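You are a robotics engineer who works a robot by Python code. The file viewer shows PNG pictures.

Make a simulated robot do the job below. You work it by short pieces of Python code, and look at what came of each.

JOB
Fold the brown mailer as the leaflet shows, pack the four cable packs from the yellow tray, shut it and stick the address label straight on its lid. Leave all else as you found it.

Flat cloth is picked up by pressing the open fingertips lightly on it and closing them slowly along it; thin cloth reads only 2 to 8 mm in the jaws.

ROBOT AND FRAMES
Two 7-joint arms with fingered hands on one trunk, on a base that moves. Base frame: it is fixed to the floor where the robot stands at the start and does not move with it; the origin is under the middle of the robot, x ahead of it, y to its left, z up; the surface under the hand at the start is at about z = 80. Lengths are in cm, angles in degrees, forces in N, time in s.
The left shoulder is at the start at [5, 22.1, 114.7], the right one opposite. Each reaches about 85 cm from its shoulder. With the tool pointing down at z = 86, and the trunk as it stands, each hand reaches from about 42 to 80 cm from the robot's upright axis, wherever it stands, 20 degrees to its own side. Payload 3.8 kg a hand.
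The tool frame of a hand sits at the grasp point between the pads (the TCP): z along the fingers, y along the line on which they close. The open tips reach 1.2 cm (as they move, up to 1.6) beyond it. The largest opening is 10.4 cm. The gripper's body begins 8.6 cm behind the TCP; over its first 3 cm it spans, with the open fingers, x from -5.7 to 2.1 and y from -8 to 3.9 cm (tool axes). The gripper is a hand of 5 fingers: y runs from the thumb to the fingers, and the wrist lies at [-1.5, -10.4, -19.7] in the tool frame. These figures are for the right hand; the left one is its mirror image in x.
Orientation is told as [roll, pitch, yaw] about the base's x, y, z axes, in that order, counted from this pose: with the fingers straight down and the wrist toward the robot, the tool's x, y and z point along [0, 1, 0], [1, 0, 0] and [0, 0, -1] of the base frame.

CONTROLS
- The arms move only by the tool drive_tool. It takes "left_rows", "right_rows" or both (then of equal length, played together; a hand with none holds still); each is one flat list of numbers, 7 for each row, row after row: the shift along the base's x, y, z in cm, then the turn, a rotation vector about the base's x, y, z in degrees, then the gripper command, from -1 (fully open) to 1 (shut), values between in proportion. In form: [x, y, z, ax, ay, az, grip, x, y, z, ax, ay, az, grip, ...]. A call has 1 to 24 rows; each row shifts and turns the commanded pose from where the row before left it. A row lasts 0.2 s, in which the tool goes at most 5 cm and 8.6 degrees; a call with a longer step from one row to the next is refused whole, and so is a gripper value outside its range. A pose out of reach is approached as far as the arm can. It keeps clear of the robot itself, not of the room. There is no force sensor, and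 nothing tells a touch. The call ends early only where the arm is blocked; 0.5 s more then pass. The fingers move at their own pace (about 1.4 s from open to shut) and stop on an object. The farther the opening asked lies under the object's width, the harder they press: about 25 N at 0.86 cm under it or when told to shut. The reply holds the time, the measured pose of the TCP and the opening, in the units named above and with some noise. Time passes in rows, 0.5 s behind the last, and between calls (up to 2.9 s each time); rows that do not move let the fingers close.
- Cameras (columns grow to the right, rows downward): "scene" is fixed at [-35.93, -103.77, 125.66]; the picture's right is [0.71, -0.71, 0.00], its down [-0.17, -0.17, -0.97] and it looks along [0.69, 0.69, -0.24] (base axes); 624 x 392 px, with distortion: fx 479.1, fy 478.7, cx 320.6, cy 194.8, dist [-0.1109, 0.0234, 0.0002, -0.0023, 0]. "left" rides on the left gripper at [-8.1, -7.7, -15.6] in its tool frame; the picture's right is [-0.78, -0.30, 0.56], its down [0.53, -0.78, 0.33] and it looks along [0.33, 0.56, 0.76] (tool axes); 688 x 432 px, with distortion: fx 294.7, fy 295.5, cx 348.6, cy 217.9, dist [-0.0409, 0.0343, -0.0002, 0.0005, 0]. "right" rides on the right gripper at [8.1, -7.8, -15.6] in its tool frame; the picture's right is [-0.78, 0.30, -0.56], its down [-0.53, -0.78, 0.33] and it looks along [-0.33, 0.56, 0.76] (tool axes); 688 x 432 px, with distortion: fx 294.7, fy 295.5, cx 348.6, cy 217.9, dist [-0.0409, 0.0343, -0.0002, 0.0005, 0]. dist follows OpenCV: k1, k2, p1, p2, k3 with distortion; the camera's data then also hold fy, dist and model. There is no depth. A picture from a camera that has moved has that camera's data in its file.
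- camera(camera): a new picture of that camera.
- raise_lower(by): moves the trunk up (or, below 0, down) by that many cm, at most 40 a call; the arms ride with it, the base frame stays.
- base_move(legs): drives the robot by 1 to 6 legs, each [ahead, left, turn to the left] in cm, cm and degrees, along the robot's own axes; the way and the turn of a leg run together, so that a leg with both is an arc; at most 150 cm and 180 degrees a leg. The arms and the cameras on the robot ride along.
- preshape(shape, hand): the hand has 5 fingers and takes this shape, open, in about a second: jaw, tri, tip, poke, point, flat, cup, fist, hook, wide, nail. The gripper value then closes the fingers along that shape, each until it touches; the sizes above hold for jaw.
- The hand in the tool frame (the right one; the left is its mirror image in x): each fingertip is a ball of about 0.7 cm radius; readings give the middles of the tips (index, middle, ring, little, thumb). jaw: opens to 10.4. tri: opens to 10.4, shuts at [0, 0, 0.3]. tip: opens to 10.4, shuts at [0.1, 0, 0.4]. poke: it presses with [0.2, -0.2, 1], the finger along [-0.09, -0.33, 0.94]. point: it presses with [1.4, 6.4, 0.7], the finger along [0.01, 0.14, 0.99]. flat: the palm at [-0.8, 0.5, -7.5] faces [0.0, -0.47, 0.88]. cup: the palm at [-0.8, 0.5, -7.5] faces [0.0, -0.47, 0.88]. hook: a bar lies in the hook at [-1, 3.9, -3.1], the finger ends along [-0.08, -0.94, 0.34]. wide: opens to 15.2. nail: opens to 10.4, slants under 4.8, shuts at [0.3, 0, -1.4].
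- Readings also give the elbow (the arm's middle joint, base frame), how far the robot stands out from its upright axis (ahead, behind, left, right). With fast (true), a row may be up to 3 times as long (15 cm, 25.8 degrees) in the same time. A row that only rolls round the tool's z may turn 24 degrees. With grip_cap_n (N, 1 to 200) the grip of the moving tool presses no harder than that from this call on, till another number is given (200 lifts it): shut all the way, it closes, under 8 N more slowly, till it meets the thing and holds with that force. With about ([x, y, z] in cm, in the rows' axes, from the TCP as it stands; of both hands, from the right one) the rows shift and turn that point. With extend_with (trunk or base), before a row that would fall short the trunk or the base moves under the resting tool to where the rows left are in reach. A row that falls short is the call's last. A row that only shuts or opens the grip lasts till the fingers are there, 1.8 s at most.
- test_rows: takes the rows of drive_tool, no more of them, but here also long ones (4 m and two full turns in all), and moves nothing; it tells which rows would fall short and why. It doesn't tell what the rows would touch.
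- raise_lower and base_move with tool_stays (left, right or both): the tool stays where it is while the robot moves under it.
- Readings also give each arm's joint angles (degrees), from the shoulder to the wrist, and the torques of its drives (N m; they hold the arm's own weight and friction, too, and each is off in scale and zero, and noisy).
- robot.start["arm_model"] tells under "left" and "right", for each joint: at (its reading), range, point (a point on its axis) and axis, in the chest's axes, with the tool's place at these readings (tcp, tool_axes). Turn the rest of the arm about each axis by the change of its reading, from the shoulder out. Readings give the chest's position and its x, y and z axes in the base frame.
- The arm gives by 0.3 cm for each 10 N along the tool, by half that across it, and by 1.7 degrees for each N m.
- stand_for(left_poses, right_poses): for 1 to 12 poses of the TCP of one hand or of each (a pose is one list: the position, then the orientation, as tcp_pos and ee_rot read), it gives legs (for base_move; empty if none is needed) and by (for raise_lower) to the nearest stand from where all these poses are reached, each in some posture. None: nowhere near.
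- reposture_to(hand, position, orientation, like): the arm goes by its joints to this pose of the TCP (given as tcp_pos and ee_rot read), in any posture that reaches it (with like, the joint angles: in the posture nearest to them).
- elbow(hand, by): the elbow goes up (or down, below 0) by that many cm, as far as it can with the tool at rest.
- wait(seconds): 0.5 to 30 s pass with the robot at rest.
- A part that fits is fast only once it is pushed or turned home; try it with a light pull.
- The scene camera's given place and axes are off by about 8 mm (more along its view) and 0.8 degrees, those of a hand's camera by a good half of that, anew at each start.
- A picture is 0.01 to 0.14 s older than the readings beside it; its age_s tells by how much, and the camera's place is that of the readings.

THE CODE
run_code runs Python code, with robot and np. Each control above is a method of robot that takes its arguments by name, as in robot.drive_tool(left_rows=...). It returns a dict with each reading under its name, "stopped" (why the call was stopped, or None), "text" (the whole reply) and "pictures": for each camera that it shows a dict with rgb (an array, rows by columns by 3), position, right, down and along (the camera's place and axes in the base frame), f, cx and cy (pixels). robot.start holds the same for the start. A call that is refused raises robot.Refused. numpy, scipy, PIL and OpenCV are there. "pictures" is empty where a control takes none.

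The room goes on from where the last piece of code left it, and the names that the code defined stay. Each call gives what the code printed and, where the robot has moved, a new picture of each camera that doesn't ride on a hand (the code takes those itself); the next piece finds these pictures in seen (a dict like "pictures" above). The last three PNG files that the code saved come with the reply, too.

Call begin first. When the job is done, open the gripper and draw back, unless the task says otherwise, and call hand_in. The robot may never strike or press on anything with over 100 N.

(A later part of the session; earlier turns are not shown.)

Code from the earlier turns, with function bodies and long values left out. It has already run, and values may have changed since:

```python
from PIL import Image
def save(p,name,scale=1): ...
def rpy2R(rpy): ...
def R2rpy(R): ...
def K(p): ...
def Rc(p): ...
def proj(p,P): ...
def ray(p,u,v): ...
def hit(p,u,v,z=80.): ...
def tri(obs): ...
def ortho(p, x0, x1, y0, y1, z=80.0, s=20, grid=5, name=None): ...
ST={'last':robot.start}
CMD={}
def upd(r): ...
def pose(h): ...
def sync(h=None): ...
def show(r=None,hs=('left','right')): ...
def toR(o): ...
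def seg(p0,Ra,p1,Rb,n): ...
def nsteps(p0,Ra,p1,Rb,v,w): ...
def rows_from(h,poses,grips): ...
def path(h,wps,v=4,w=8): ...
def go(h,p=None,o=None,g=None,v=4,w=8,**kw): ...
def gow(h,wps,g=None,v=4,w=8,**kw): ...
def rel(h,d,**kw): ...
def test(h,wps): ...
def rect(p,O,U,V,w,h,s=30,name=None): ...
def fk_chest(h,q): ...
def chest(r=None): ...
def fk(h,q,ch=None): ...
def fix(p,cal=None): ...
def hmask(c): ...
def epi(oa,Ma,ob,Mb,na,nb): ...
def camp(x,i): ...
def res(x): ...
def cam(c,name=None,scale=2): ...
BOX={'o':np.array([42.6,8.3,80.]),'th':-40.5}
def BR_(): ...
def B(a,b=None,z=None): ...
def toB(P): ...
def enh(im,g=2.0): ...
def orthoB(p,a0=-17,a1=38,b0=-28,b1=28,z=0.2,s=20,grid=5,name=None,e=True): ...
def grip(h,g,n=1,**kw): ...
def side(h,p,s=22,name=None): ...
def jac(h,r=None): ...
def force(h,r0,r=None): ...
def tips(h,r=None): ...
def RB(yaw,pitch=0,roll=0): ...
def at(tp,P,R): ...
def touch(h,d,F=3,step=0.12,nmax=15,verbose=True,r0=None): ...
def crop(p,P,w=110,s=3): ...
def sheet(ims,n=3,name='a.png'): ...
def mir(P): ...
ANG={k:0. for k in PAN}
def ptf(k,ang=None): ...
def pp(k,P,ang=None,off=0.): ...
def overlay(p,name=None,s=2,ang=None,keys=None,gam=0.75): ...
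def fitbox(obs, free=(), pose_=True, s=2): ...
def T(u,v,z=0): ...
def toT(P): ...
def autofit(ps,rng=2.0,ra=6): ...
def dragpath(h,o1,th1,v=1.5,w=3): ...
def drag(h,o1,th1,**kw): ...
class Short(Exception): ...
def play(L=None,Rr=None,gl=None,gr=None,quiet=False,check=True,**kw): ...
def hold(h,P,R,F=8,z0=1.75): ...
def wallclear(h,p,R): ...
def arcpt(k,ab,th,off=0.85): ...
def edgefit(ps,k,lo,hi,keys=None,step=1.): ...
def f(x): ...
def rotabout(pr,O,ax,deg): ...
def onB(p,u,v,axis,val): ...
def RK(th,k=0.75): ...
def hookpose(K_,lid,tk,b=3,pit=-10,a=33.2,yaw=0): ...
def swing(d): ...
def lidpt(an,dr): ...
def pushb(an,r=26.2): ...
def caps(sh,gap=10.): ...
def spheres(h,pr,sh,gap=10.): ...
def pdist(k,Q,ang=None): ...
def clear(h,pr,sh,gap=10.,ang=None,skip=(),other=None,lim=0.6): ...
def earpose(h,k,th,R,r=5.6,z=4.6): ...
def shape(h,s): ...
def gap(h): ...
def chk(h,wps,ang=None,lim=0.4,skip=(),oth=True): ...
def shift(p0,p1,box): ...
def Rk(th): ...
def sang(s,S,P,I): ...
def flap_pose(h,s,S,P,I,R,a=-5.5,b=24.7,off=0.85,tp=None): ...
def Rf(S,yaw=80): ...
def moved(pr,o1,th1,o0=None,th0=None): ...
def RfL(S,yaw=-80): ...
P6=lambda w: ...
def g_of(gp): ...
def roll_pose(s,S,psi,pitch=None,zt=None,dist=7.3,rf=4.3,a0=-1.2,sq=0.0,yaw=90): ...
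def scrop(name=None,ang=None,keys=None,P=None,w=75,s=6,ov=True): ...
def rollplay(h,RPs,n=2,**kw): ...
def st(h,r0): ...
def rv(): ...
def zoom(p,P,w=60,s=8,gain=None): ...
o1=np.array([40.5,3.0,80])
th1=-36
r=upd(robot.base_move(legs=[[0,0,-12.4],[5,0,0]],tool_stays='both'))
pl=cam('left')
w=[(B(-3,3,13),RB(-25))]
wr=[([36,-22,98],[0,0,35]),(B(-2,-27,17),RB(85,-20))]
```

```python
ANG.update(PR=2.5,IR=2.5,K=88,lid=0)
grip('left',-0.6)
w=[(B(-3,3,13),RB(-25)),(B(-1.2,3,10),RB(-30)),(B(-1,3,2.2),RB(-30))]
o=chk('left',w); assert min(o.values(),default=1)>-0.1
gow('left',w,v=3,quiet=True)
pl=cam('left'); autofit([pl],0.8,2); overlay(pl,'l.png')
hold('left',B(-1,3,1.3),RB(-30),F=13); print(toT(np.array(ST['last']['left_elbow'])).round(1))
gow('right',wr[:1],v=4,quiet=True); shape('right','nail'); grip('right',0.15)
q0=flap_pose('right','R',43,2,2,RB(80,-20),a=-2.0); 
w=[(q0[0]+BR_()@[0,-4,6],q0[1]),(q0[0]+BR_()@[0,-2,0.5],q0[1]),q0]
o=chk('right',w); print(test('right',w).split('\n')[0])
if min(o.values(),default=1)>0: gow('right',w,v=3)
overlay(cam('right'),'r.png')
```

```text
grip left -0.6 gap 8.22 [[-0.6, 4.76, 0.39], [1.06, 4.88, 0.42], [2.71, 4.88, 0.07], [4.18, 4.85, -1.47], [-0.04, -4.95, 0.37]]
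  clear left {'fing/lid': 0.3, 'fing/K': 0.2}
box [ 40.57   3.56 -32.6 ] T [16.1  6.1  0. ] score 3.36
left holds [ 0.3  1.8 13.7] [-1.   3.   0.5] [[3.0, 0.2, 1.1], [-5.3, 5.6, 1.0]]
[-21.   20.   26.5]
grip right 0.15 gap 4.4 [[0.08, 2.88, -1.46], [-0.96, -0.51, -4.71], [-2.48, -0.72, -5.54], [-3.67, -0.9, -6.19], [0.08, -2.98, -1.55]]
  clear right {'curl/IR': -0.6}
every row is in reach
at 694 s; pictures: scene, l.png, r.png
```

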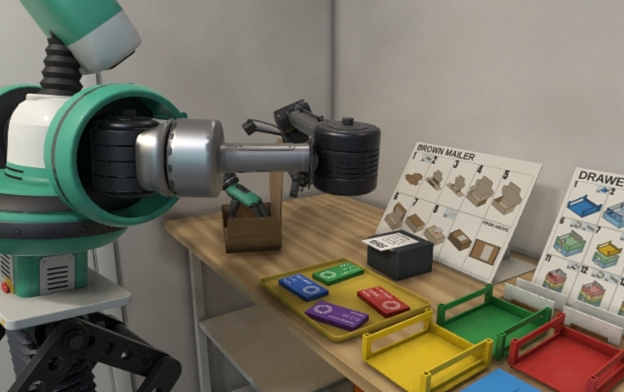

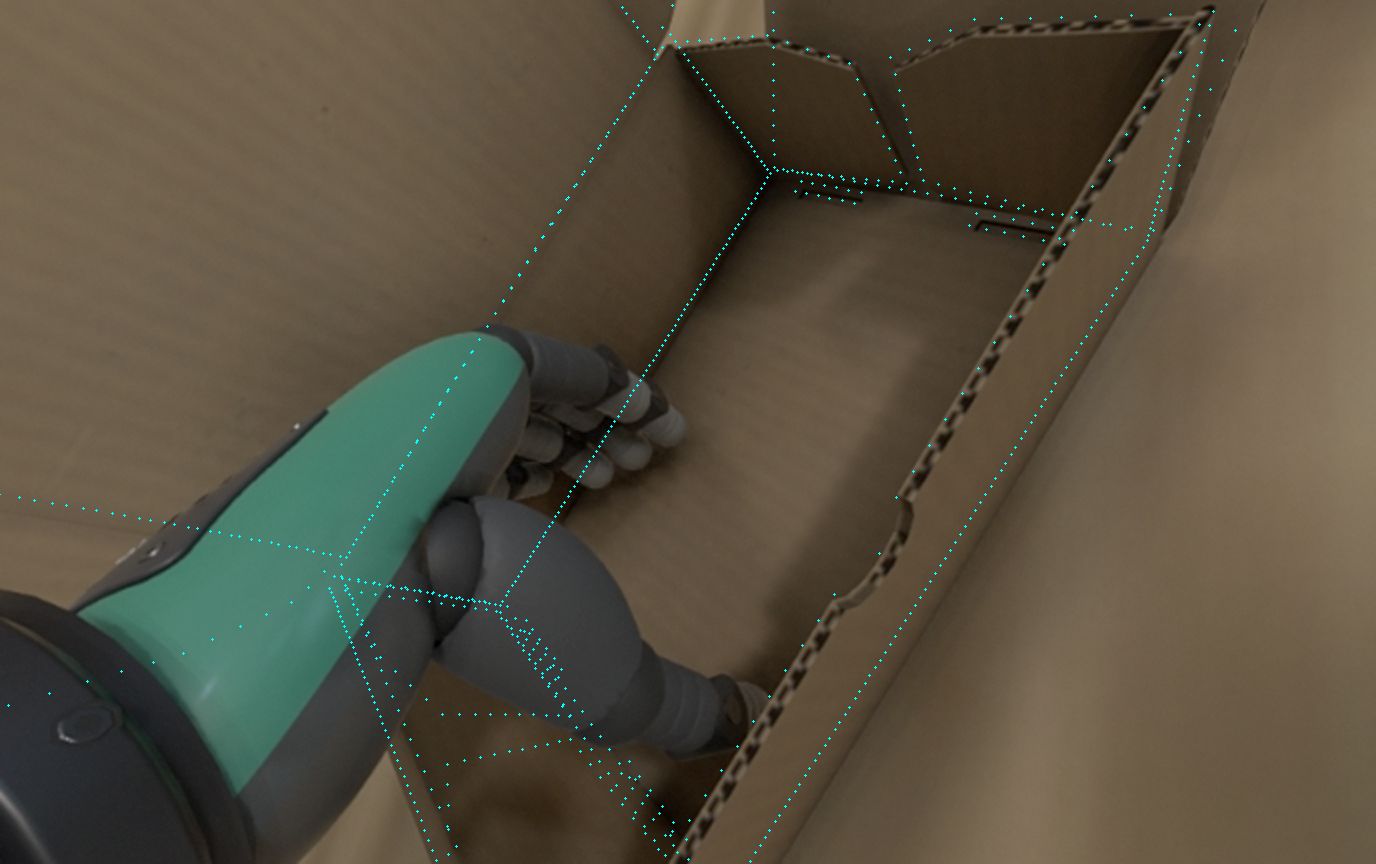

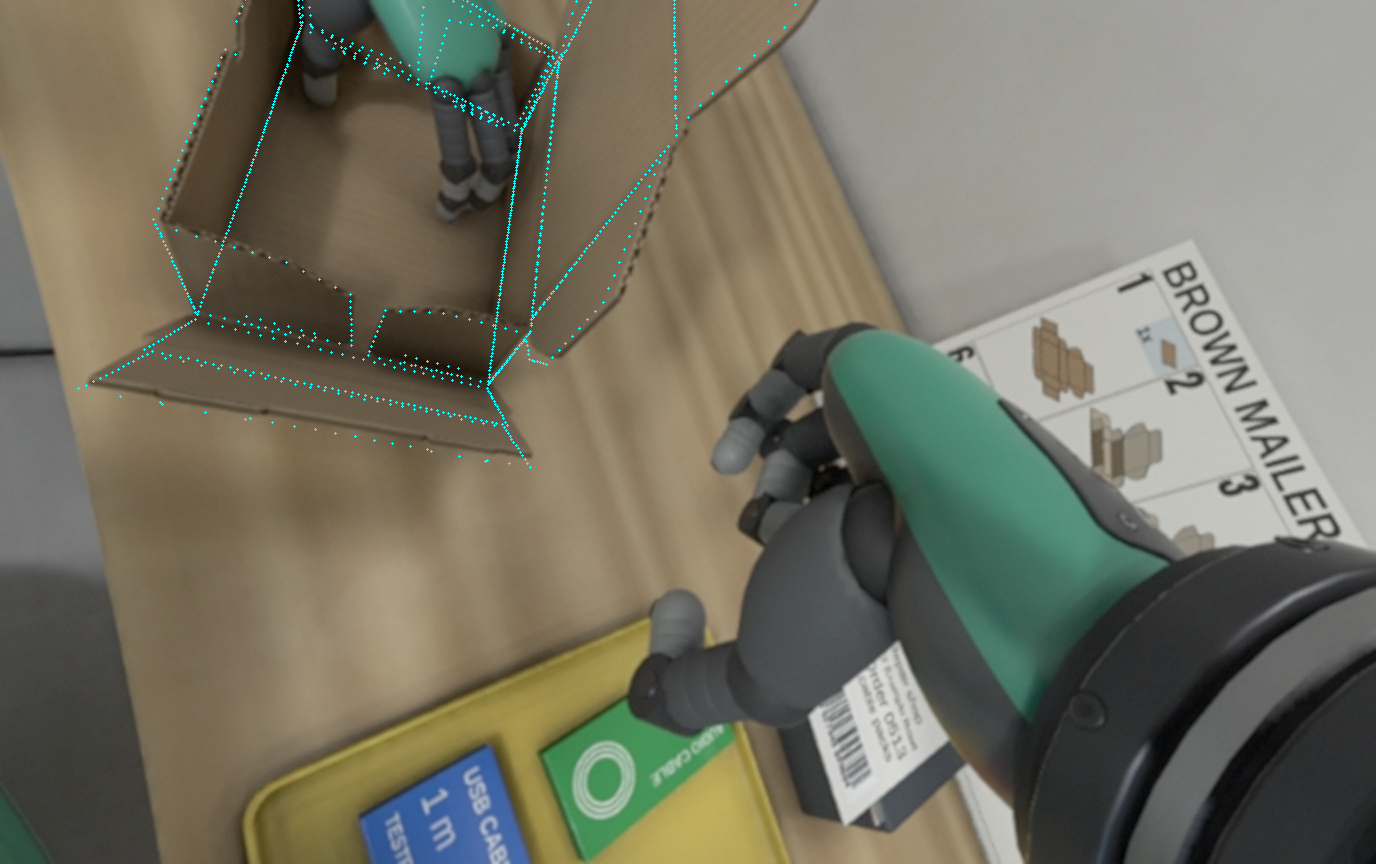

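```python
ANG['SR']=51.5
best=None
for pit in (-5,-12,-20):
  for S in (45,48):
    q0=flap_pose('right','R',S,2.5,2.5,RB(80,pit),a=-2.0,b=24.9); print(pit,S,clear('right',q0,'nail',4.4,lim=0.8))
q0=flap_pose('right','R',48,2.5,2.5,RB(80,-10),a=-2.0,b=24.9)
w=[(q0[0]+BR_()@[0,-3,6],q0[1]),(q0[0]+BR_()@[0,-1.6,1.2],q0[1]),q0]
o=chk('right',w); print(test('right',w).split('\n')[0])
if min(o.values(),default=1)>0:
    gow('right',w,v=2.5,quiet=True)
    ws=[flap_pose('right','R',S,ps/2,ps/2,RB(80,pit),a=-2.0,b=24.8) for S,ps,pit in ((54,10,-10),(62,16,-11),(72,20,-12),(82,22,-14),(90,24,-15),(91,36,-18),(91,48,-22),(91,58,-25),(91,66,-28))]
    gow('right',ws,v=1.3)
    overlay(cam('left'),'l.png',ang=sang('R',91,33,33),keys=['SR','PR','IR'])
    gow('right',[flap_pose('right','R',S,ps/2,ps/2,RB(80,-25),a=-2.0,b=24.6) for S,ps in ((88,56),(80,50),(70,44),(60,38),(50,32),(42,30))],v=1.5)
    ANG.update(SR=48,PR=17,IR=17)
    overlay(cam('right'),'r.png',keys=['SR','PR','IR'])
```

```text
-5 45 {'curl/IR': -0.2}
-5 48 {'curl/IR': 0.5, 'thumb/IR': 0.6}
-12 45 {'curl/IR': -0.3}
-12 48 {'curl/IR': 0.4, 'thumb/IR': 0.6}
-20 45 {'curl/IR': -0.4}
-20 48 {'curl/IR': 0.3, 'thumb/IR': 0.6}
  clear right {}
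every row is in reach
t 700.1 stopped None
  right [38.13, 1.94, 91.22] [0.2, -28.1, 47.5] gap 4.39 err [ 0.09 -0.14  0.23] q [77.1, 17.2, -84.9, 90.2, 22.4, -37.3, 55.2] elb [17.12, -44.16, 105.19]
t 703.0 stopped None
  right [30.65, -9.65, 90.53] [0.0, -25.1, 47.4] gap 4.37 err [-0.06 -0.27  0.07] q [73.2, 41.6, -85.0, 119.7, 20.4, -43.1, 57.2] elb [12.64, -55.96, 105.57]
at 703 s; pictures: scene, l.png, r.png
```

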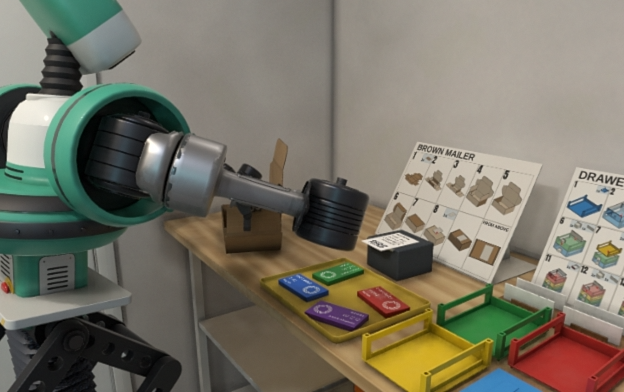

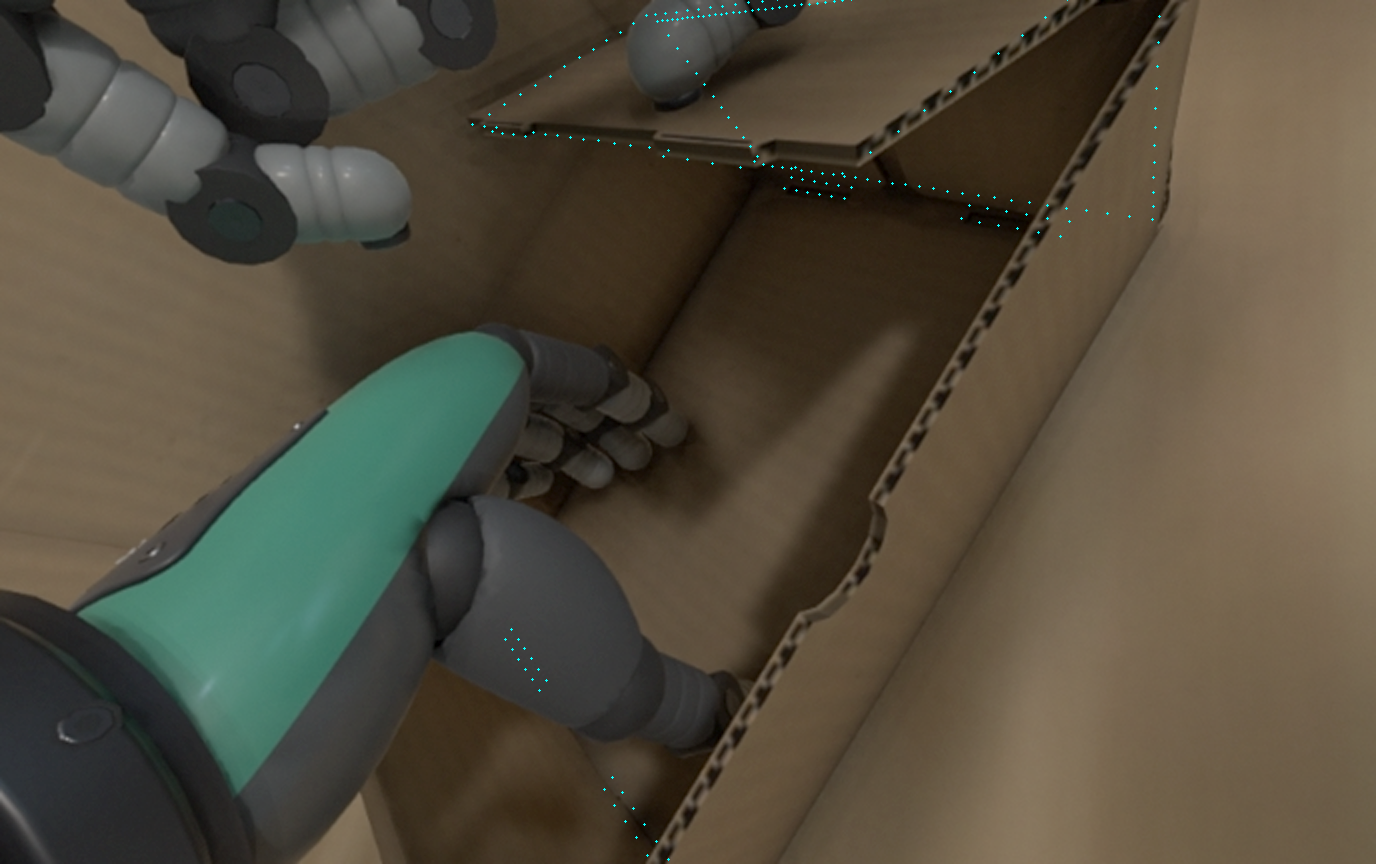

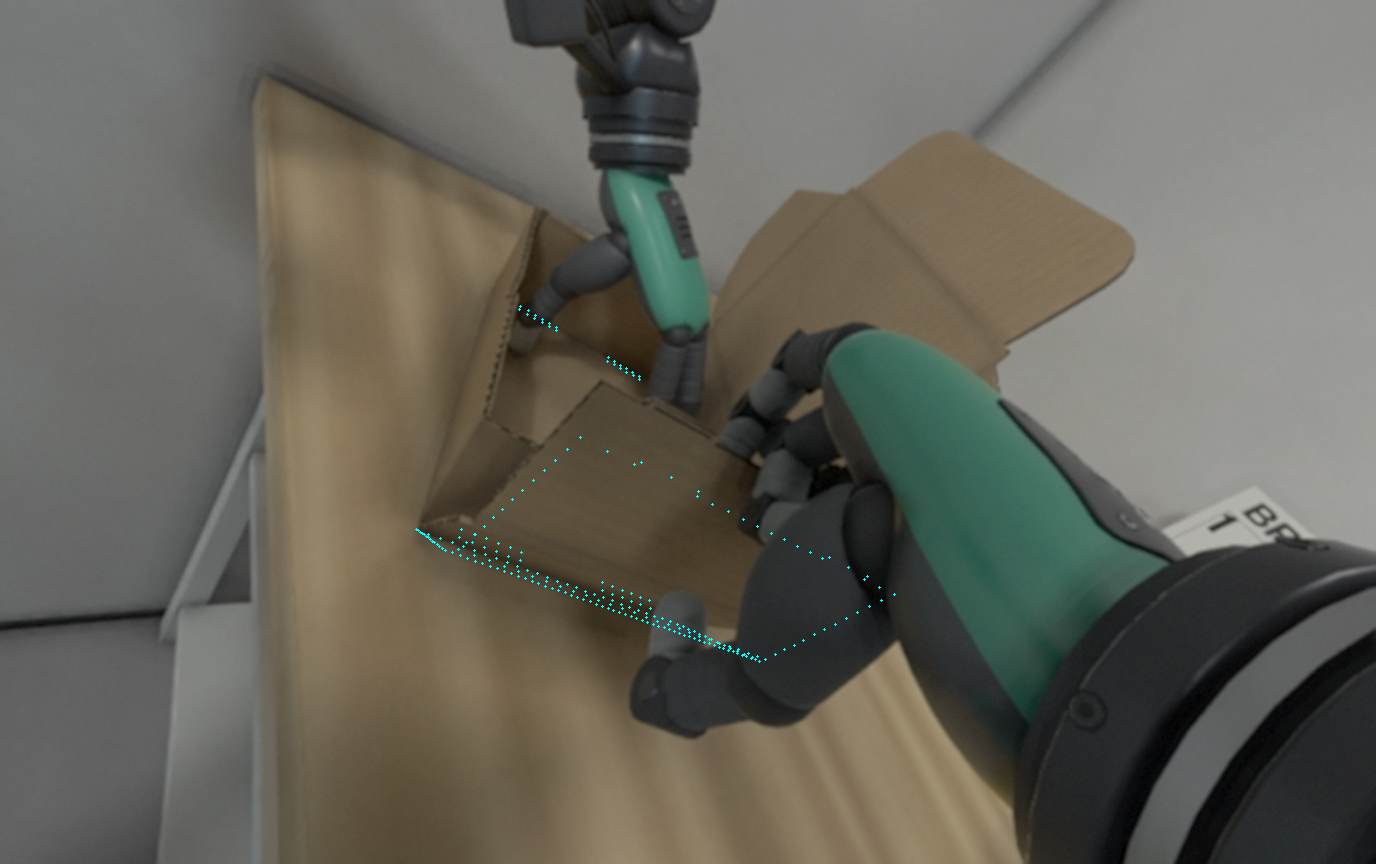

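```python
Bb=BR_(); p=CMD['right'][0]
w=[(p+Bb@[0,1,2],None),(p+Bb@[0,1,5.5],None),(p+Bb@[0,-6,5.5],RB(88,-35))]
print(test('right',w).split('\n')[0]); gow('right',w,v=2.5,quiet=True)
shape('right','jaw'); grip('right',g_of(5.9))
pr=cam('right'); overlay(pr,'r.png',ang=sang('R',55,20,20),keys=['SR','PR','IR','base']); pl=cam('left');overlay(pl,'l.png',ang=sang('R',55,20,20),keys=['SR','PR','IR','base'])
```

```text
every row is in reach
grip right -0.14000000000000007 gap 5.83 [[0.61, 3.66, 0.43], [-1.13, 3.74, 0.35], [-2.71, 3.66, -0.04], [-4.21, 3.56, -0.96], [0.03, -3.66, 0.25]]
at 707 s; pictures: scene, r.png, l.png
```

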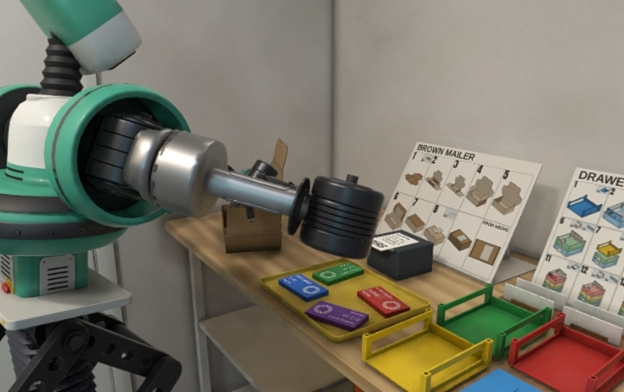

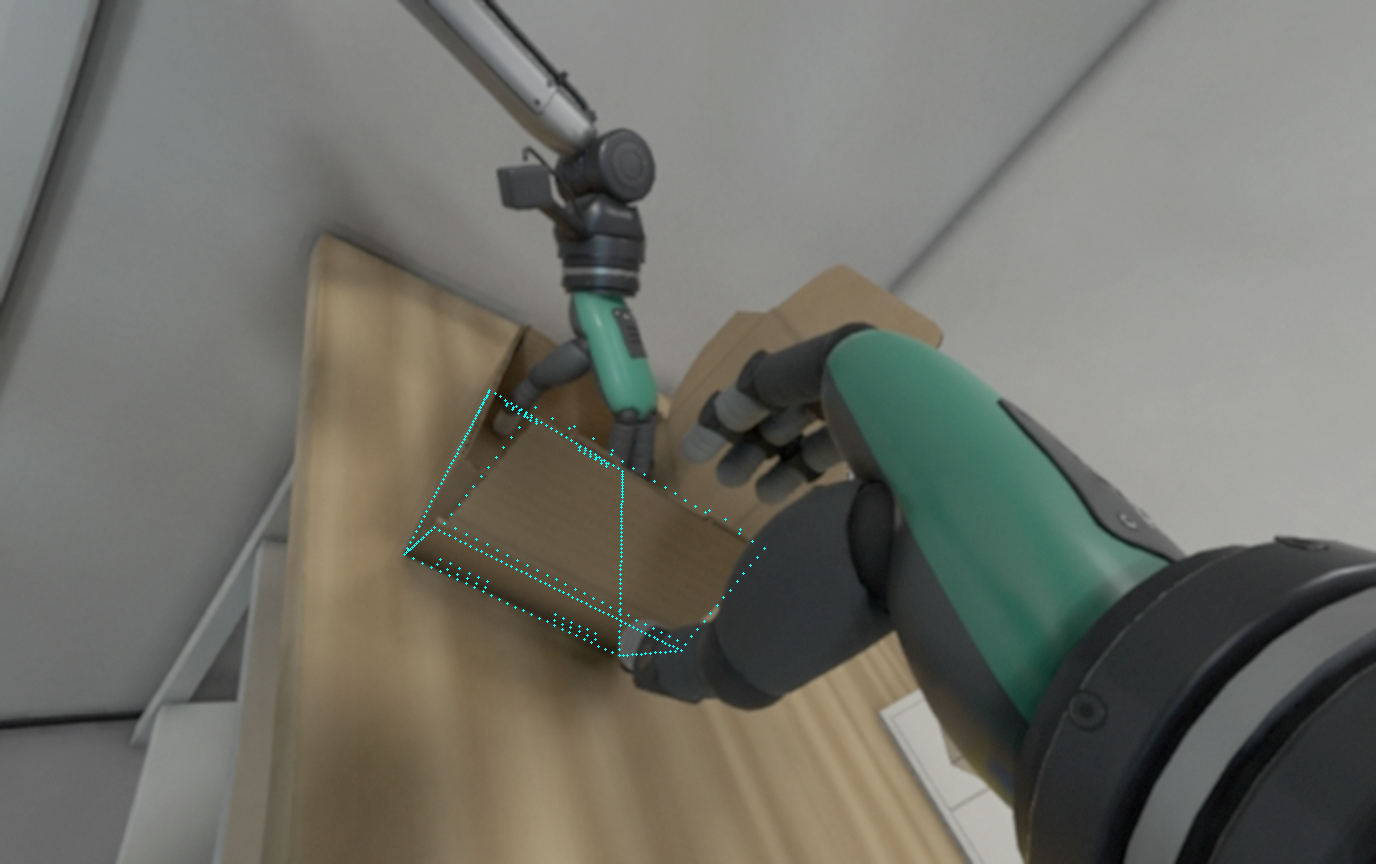

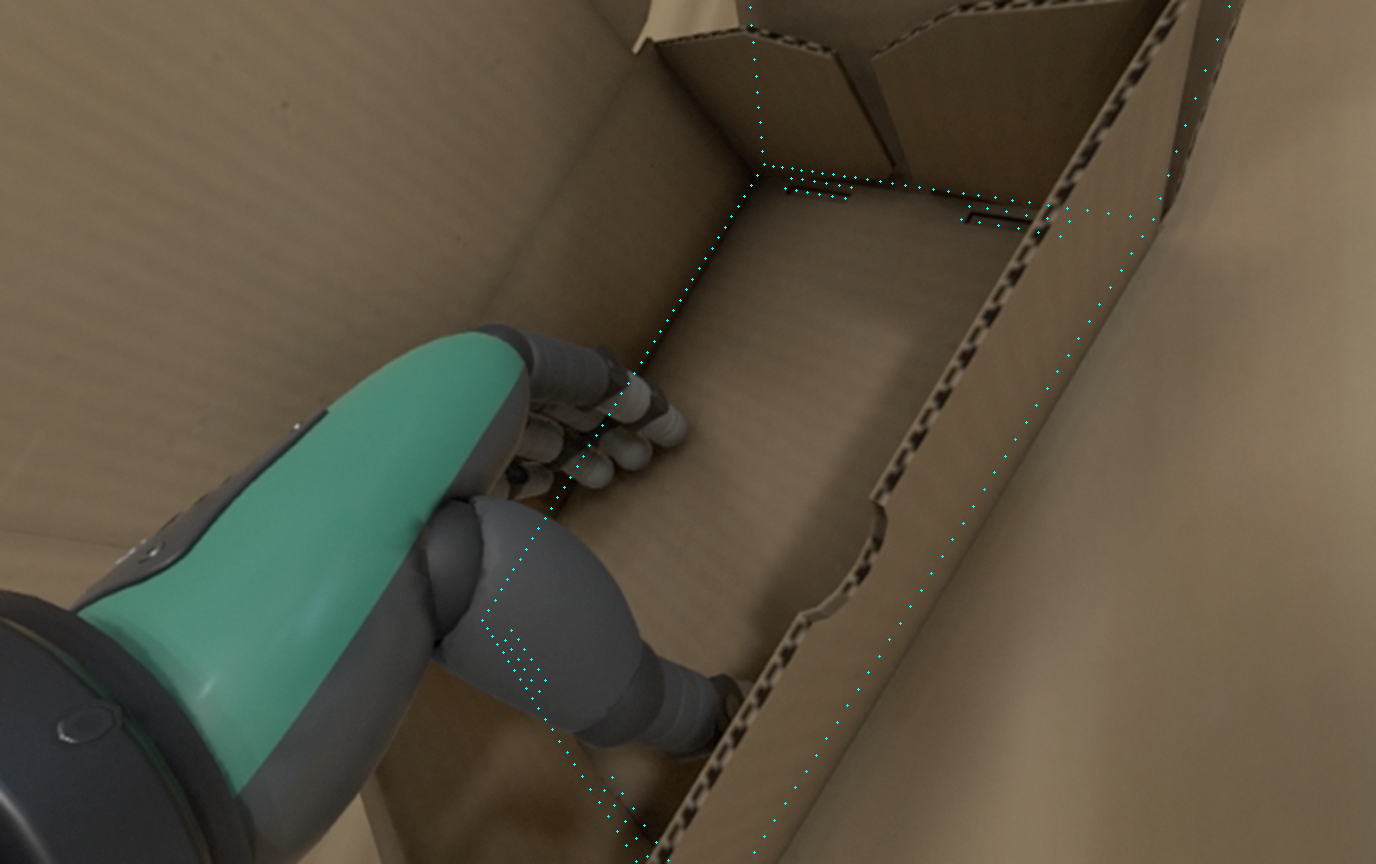

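```python
ANG.update(SR=56,PR=16,IR=16)
ROLLR=[dict(S=46,psi=34,pitch=-42),dict(S=62,psi=46,pitch=-42),dict(S=75,psi=52,pitch=-41),dict(S=87,psi=56,pitch=-40),dict(S=90,psi=68,pitch=-38),dict(S=90,psi=80,pitch=-36),
      dict(S=90,psi=95,zt=4.6),dict(S=90,psi=110,zt=4.4),dict(S=90,psi=125,zt=4.1),dict(S=90,psi=140,zt=3.8),dict(S=90,psi=155,zt=3.3)]
RP=[roll_pose('R',**k) for k in ROLLR]
w=[(RP[0][0]+Bb@[0,-1.5,2],RP[0][1]),RP[0][:2]]
o=chk('right',w); print(test('right',w+[r[:2] for r in RP[2::2]]).split('\n')[0])
assert min(o.values(),default=1)>0
gow('right',w,v=2.5)
rollplay('right',RP[1:8]); overlay(cam('left'),'a.png',ang=sang('R',90,55,55),keys=['SR','PR','IR'])
rollplay('right',RP[8:10]); overlay(cam('left'),'l.png',ang=sang('R',90,70,70),keys=['SR','PR','IR']); r0=ST['last']; st('right',r0)
```

```text
clear right {}
every row is in reach
t 708.6 stopped None
  right [28.13, -13.5, 87.58] [0.2, -42.1, 57.4] gap 5.87 err [-0.08  0.03 -0.16] q [43.8, 53.4, -68.5, 120.8, -7.2, -12.0, 60.9] elb [3.92, -61.37, 99.6]
t 712.6 stopped None
  right [34.54, -3.87, 86.16] [-0.2, -22.8, 57.4] gap 4.26 err [ 0.07 -0.14  0.09] q [86.4, 27.9, -101.3, 97.9, 30.4, -24.3, 54.9] elb [17.03, -49.39, 109.4]
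t 714.0 stopped None
  right [34.49, -4.1, 84.84] [-0.1, -9.2, 57.4] gap 3.78 err [ 0.2  -0.08  0.16] q [100.6, 18.5, -114.3, 91.2, 59.3, -25.9, 43.9] elb [18.54, -44.8, 115.32]
gap 3.78 idx [-1.6  -7.    4.88] mid [ 0.13 -7.01  4.85] th [ -1.06 -11.86   4.27] F [0. 0. 0.]
at 714 s; pictures: scene, a.png, l.png
```

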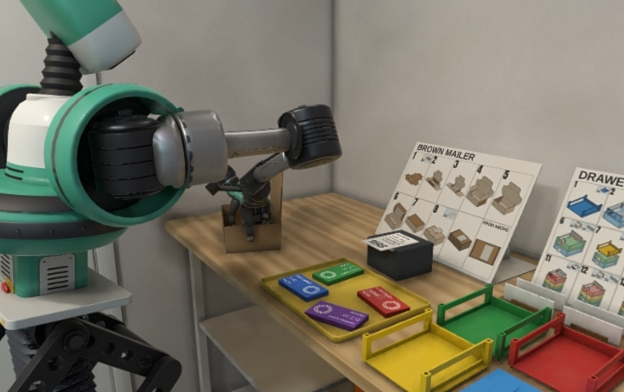

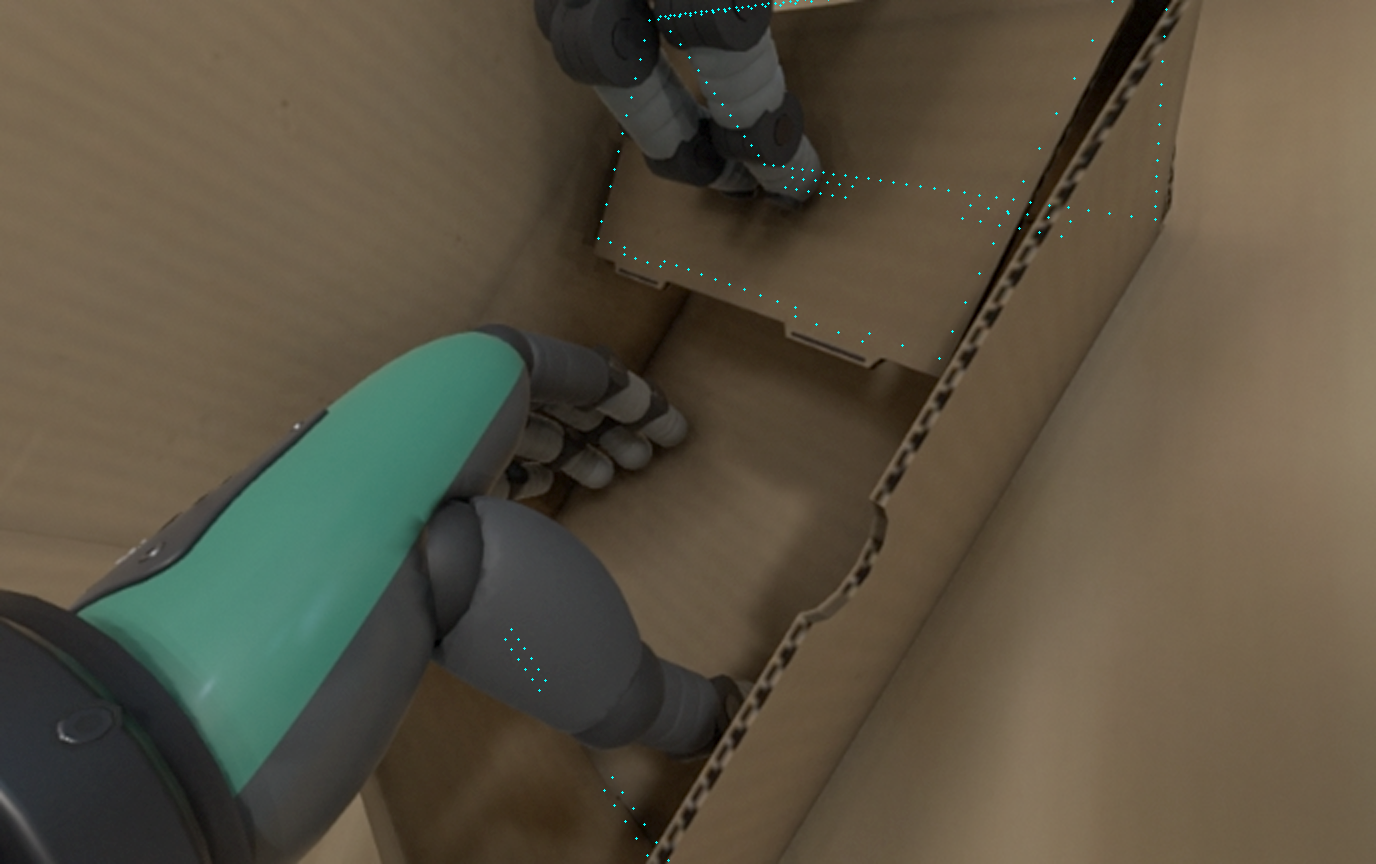

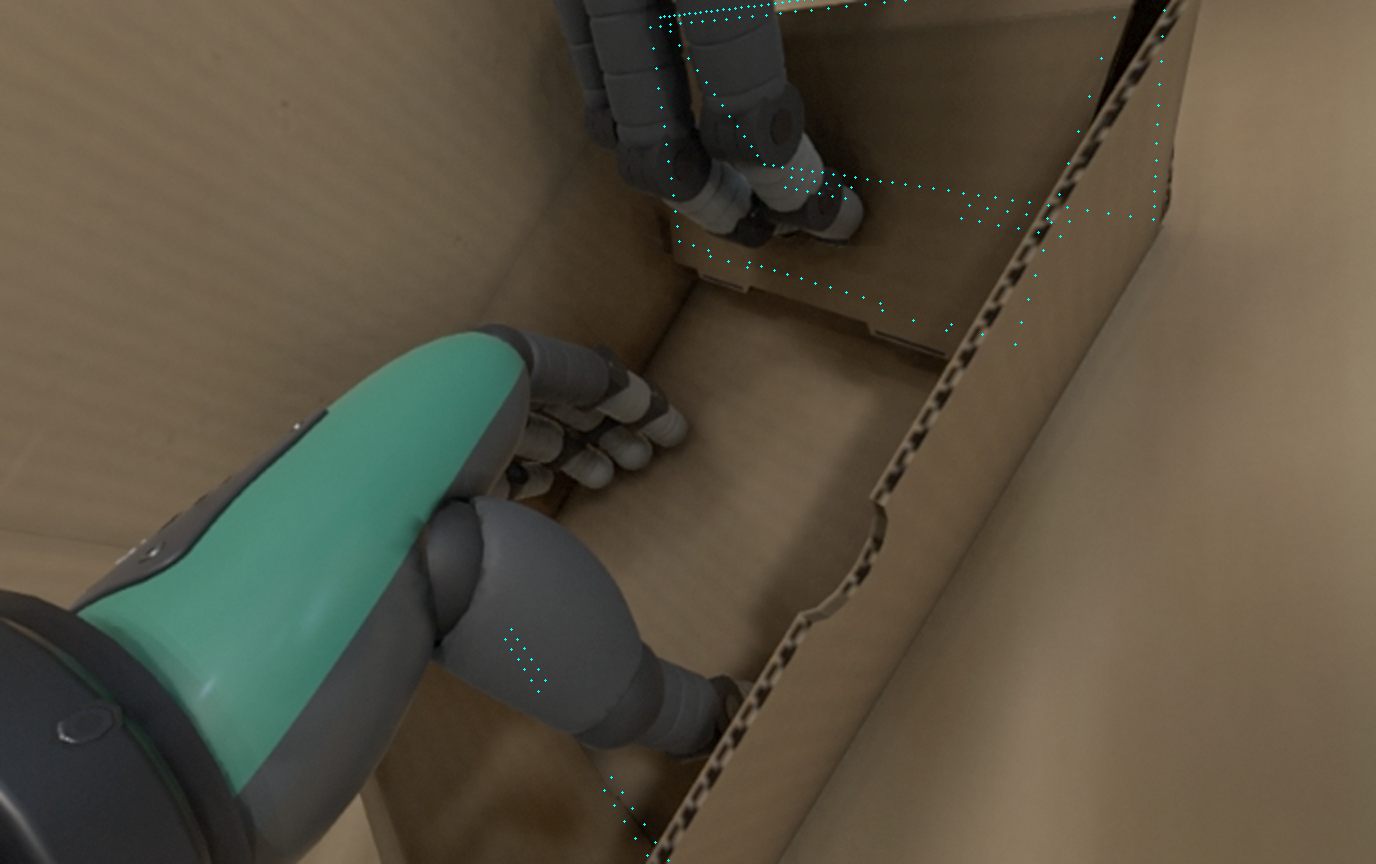

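```python
ims=[]
def lv(): ims.append(overlay(cam('left'),ang=sang('R',90,90,90),keys=['IR'])[:400,550:1200])
rollplay('right',RP[10:11]); st('right',r0); lv()
def thumbfix(h,Tp,pitch,gp,yaw):
    R=RB(yaw,pitch); return at(np.array([0,-(gp+1.4)/2,0.3]),B(Tp),R),R,gp
Tp=np.array([-1.2,-12.1,3.6])
for pit,gp in ((-8,1.9),(-12,1.2)):
    rollplay('right',[thumbfix('right',Tp,pit,gp,90)],quiet=True); st('right',r0); lv()
q=thumbfix('right',Tp,-14,0.85,90); play(Rr=[q[:2]]*3,gr=1.0,quiet=True); st('right',r0); lv()
Image.fromarray(np.vstack([np.hstack(ims[:2]),np.hstack(ims[2:])])).save('a.png')
```

```text
t 715.0 stopped None
  right [34.32, -4.59, 84.15] [0.1, -6.0, 57.3] gap 3.12 err [ 0.23 -0.25  0.15] q [102.9, 16.5, -117.1, 89.8, 66.1, -26.0, 40.7] elb [18.59, -43.89, 116.54]
gap 3.12 idx [-1.5  -8.03  4.08] mid [ 0.2  -7.93  4.03] th [ -0.84 -11.88   3.82] F [ 0.1  0.1 -0.2]
gap 2.24 idx [-1.66 -8.85  3.77] mid [ 0.02 -8.69  3.93] th [ -1.14 -11.9    3.74] F [ 1.   2.1 -4. ]
gap 1.89 idx [-1.58 -9.13  4.09] mid [ 0.09 -8.95  4.08] th [ -1.   -11.93   3.77] F [ 0.6  5.  -5.5]
gap 1.79 idx [-1.65 -9.29  4.22] mid [-0.04 -9.21  4.14] th [ -1.06 -12.08   3.82] F [ 1.   9.9 -6.7]
at 718 s; pictures: scene, a.png
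```

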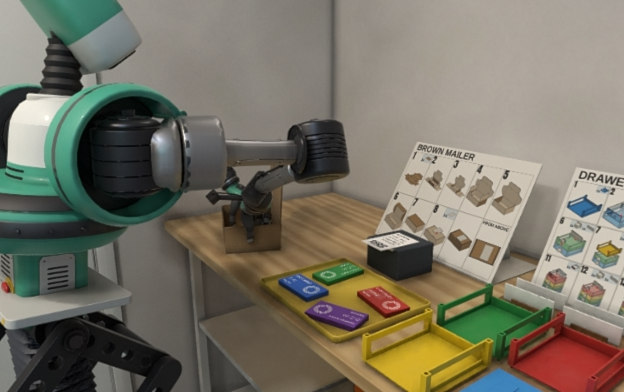

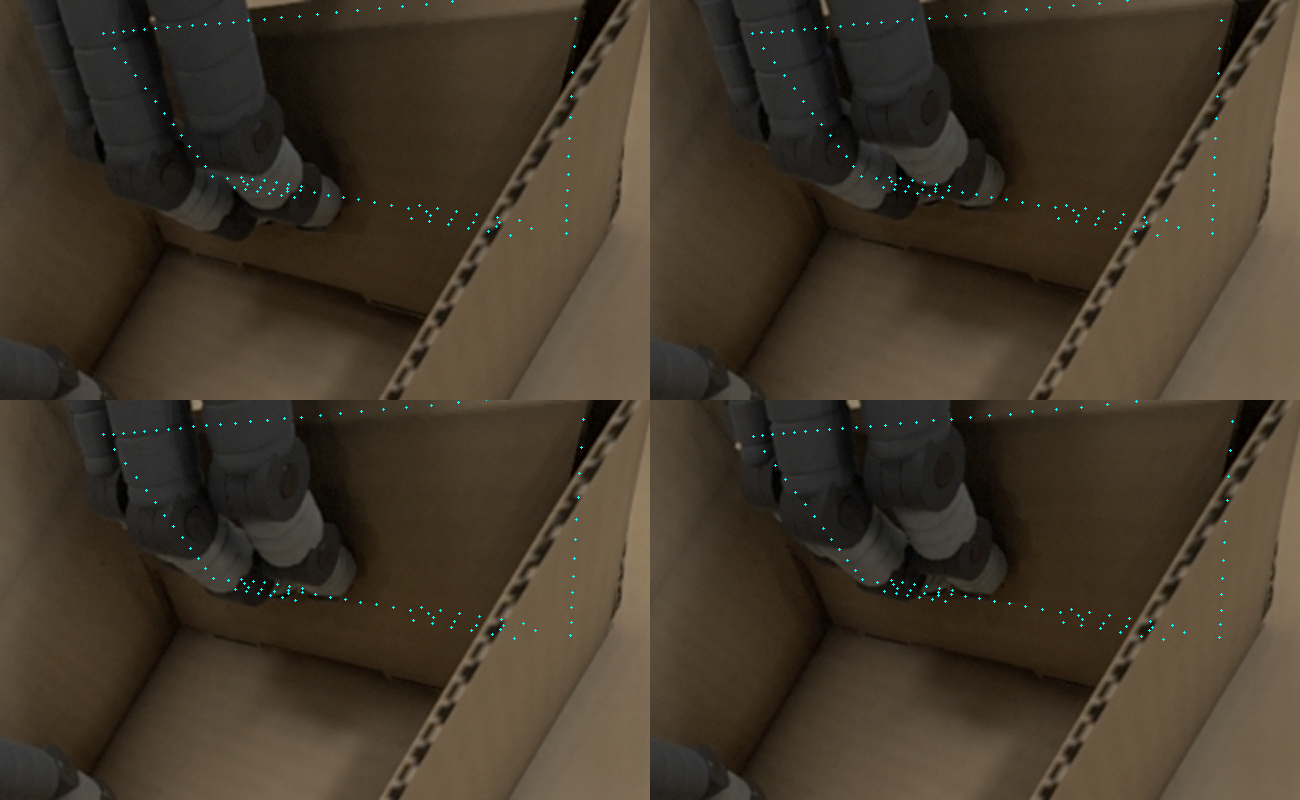

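```python
ims=[]
go('right',CMD['right'][0]+BR_()@[0,0.25,0],None,quiet=True); st('right',r0)
for i in range(4):
    O=tips('right')[4]; pr_=rotabout(CMD['right'],O,BR_()[:,0],3.5)
    go('right',*pr_,quiet=True); st('right',r0); print(R2rpy(CMD['right'][1]).round(1)); lv()
    if gap('right')<1.2: break
while len(ims)<4: lv()
Image.fromarray(np.vstack([np.hstack(ims[:2]),np.hstack(ims[2:])])).save('a.png')
```

```text
gap 1.79 idx [-1.58 -9.27  4.17] mid [-0.04 -9.16  4.14] th [ -1.06 -12.02   3.82] F [ 0.6  1.8 -2.9]
gap 1.78 idx [-1.55 -9.2   4.15] mid [-0.01 -9.09  4.11] th [ -1.04 -11.93   3.63] F [ 1.6  5.6 -6.9]
[  0.  -17.5  57.4]
gap 1.68 idx [-1.63 -9.41  4.26] mid [ 0.03 -9.35  4.34] th [ -1.08 -11.92   3.66] F [ 0.6  5.2 -8.4]
[  0.  -21.   57.4]
gap 1.66 idx [-1.86 -9.63  4.44] mid [-0.01 -9.48  4.49] th [ -1.04 -11.89   3.66] F [  1.6   6.5 -11.7]
[  0.  -24.5  57.4]
gap 1.57 idx [-1.96 -9.73  4.57] mid [-0.14 -9.64  4.58] th [ -1.18 -11.9    3.66] F [  1.2   8.7 -14.2]
[  0.  -28.   57.4]
at 723 s; pictures: scene, a.png
```

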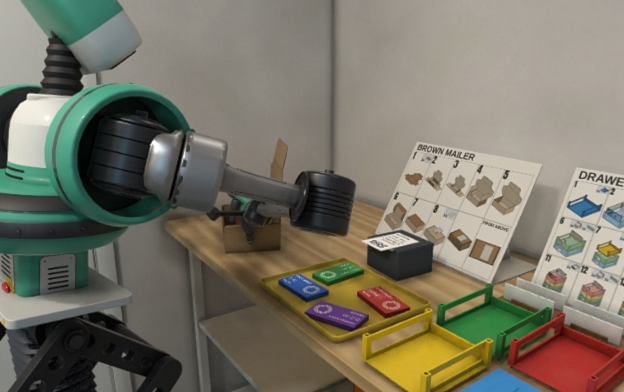

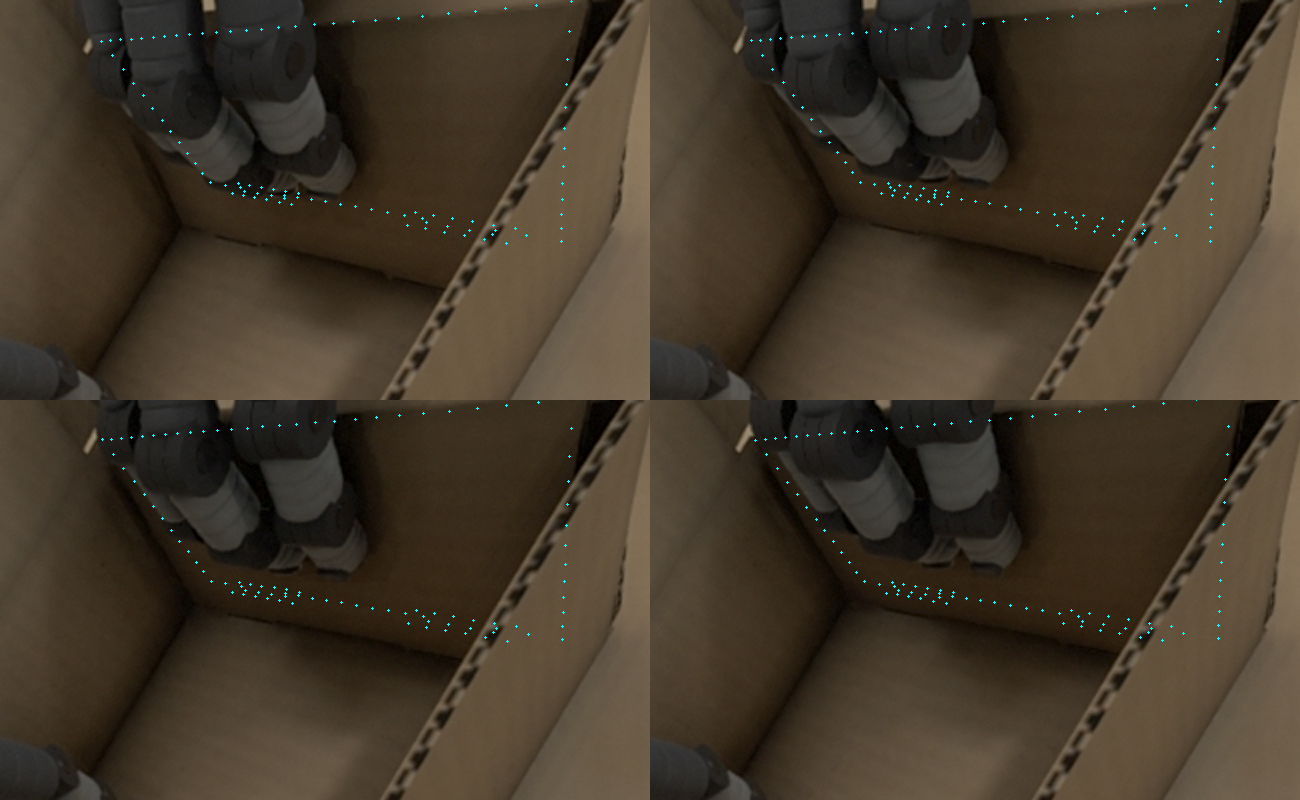

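```python
ims=[]
grip('right',g_of(2.6)); lv()
Tp=np.array([-1.2,-12.5,2.0])
q=thumbfix('right',Tp+[0,0,1.0],-14,2.6,90); q2=thumbfix('right',Tp,-2,2.6,90)
gow('right',[q[:2],q2[:2]],v=1,quiet=True); r0=ST['last']; st('right',r0); lv()
q=thumbfix('right',np.array([-1.2,-12.0,2.0]),-3,1.2,90); play(Rr=seg(*CMD['right'],*q[:2],3),gr=[g_of(1.8),g_of(1.2),1.0],quiet=True); grip('right',1.0); st('right',r0); lv()
if gap('right')>1.1:
    for i in range(2):
        O=tips('right')[4]; go('right',*rotabout(CMD['right'],O,BR_()[:,0],4),quiet=True); st('right',r0)
        if gap('right')<1.1: break
lv()
Image.fromarray(np.vstack([np.hstack(ims[:2]),np.hstack(ims[2:])])).save('a.png'); overlay(cam('right'),'r.png',ang=sang('R',90,90,90),keys=['SR','PR','base','F'])
```

```text
grip right 0.4926829268292682 gap 2.61 [[0.56, 2.01, 0.37], [-1.11, 2.07, 0.4], [-2.68, 2.09, -0.05], [-4.21, 2.35, -1.18], [-0.03, -2.13, 0.3]]
gap 2.61 idx [-1.67 -8.61  2.02] mid [-0.   -8.55  2.  ] th [ -1.09 -12.75   1.96] F [0. 0. 0.]
grip right 1.0 gap 1.13 [[0.66, 1.0, 0.28], [-1.07, 1.18, 0.28], [-2.75, 1.17, -0.07], [-4.3, 1.06, -1.19], [0.17, -0.89, 0.09]]
gap 1.13 idx [-1.78 -9.9   2.03] mid [-0.06 -9.72  2.04] th [ -1.29 -11.8    2.11] F [-0.1 -3.   0.3]
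gap 1.08 idx [-1.83 -9.88  2.13] mid [-0.1  -9.7   2.14] th [ -1.33 -11.78   2.1 ] F [ 0.9 -3.  -4.6]
at 730 s; pictures: scene, a.png, r.png
```

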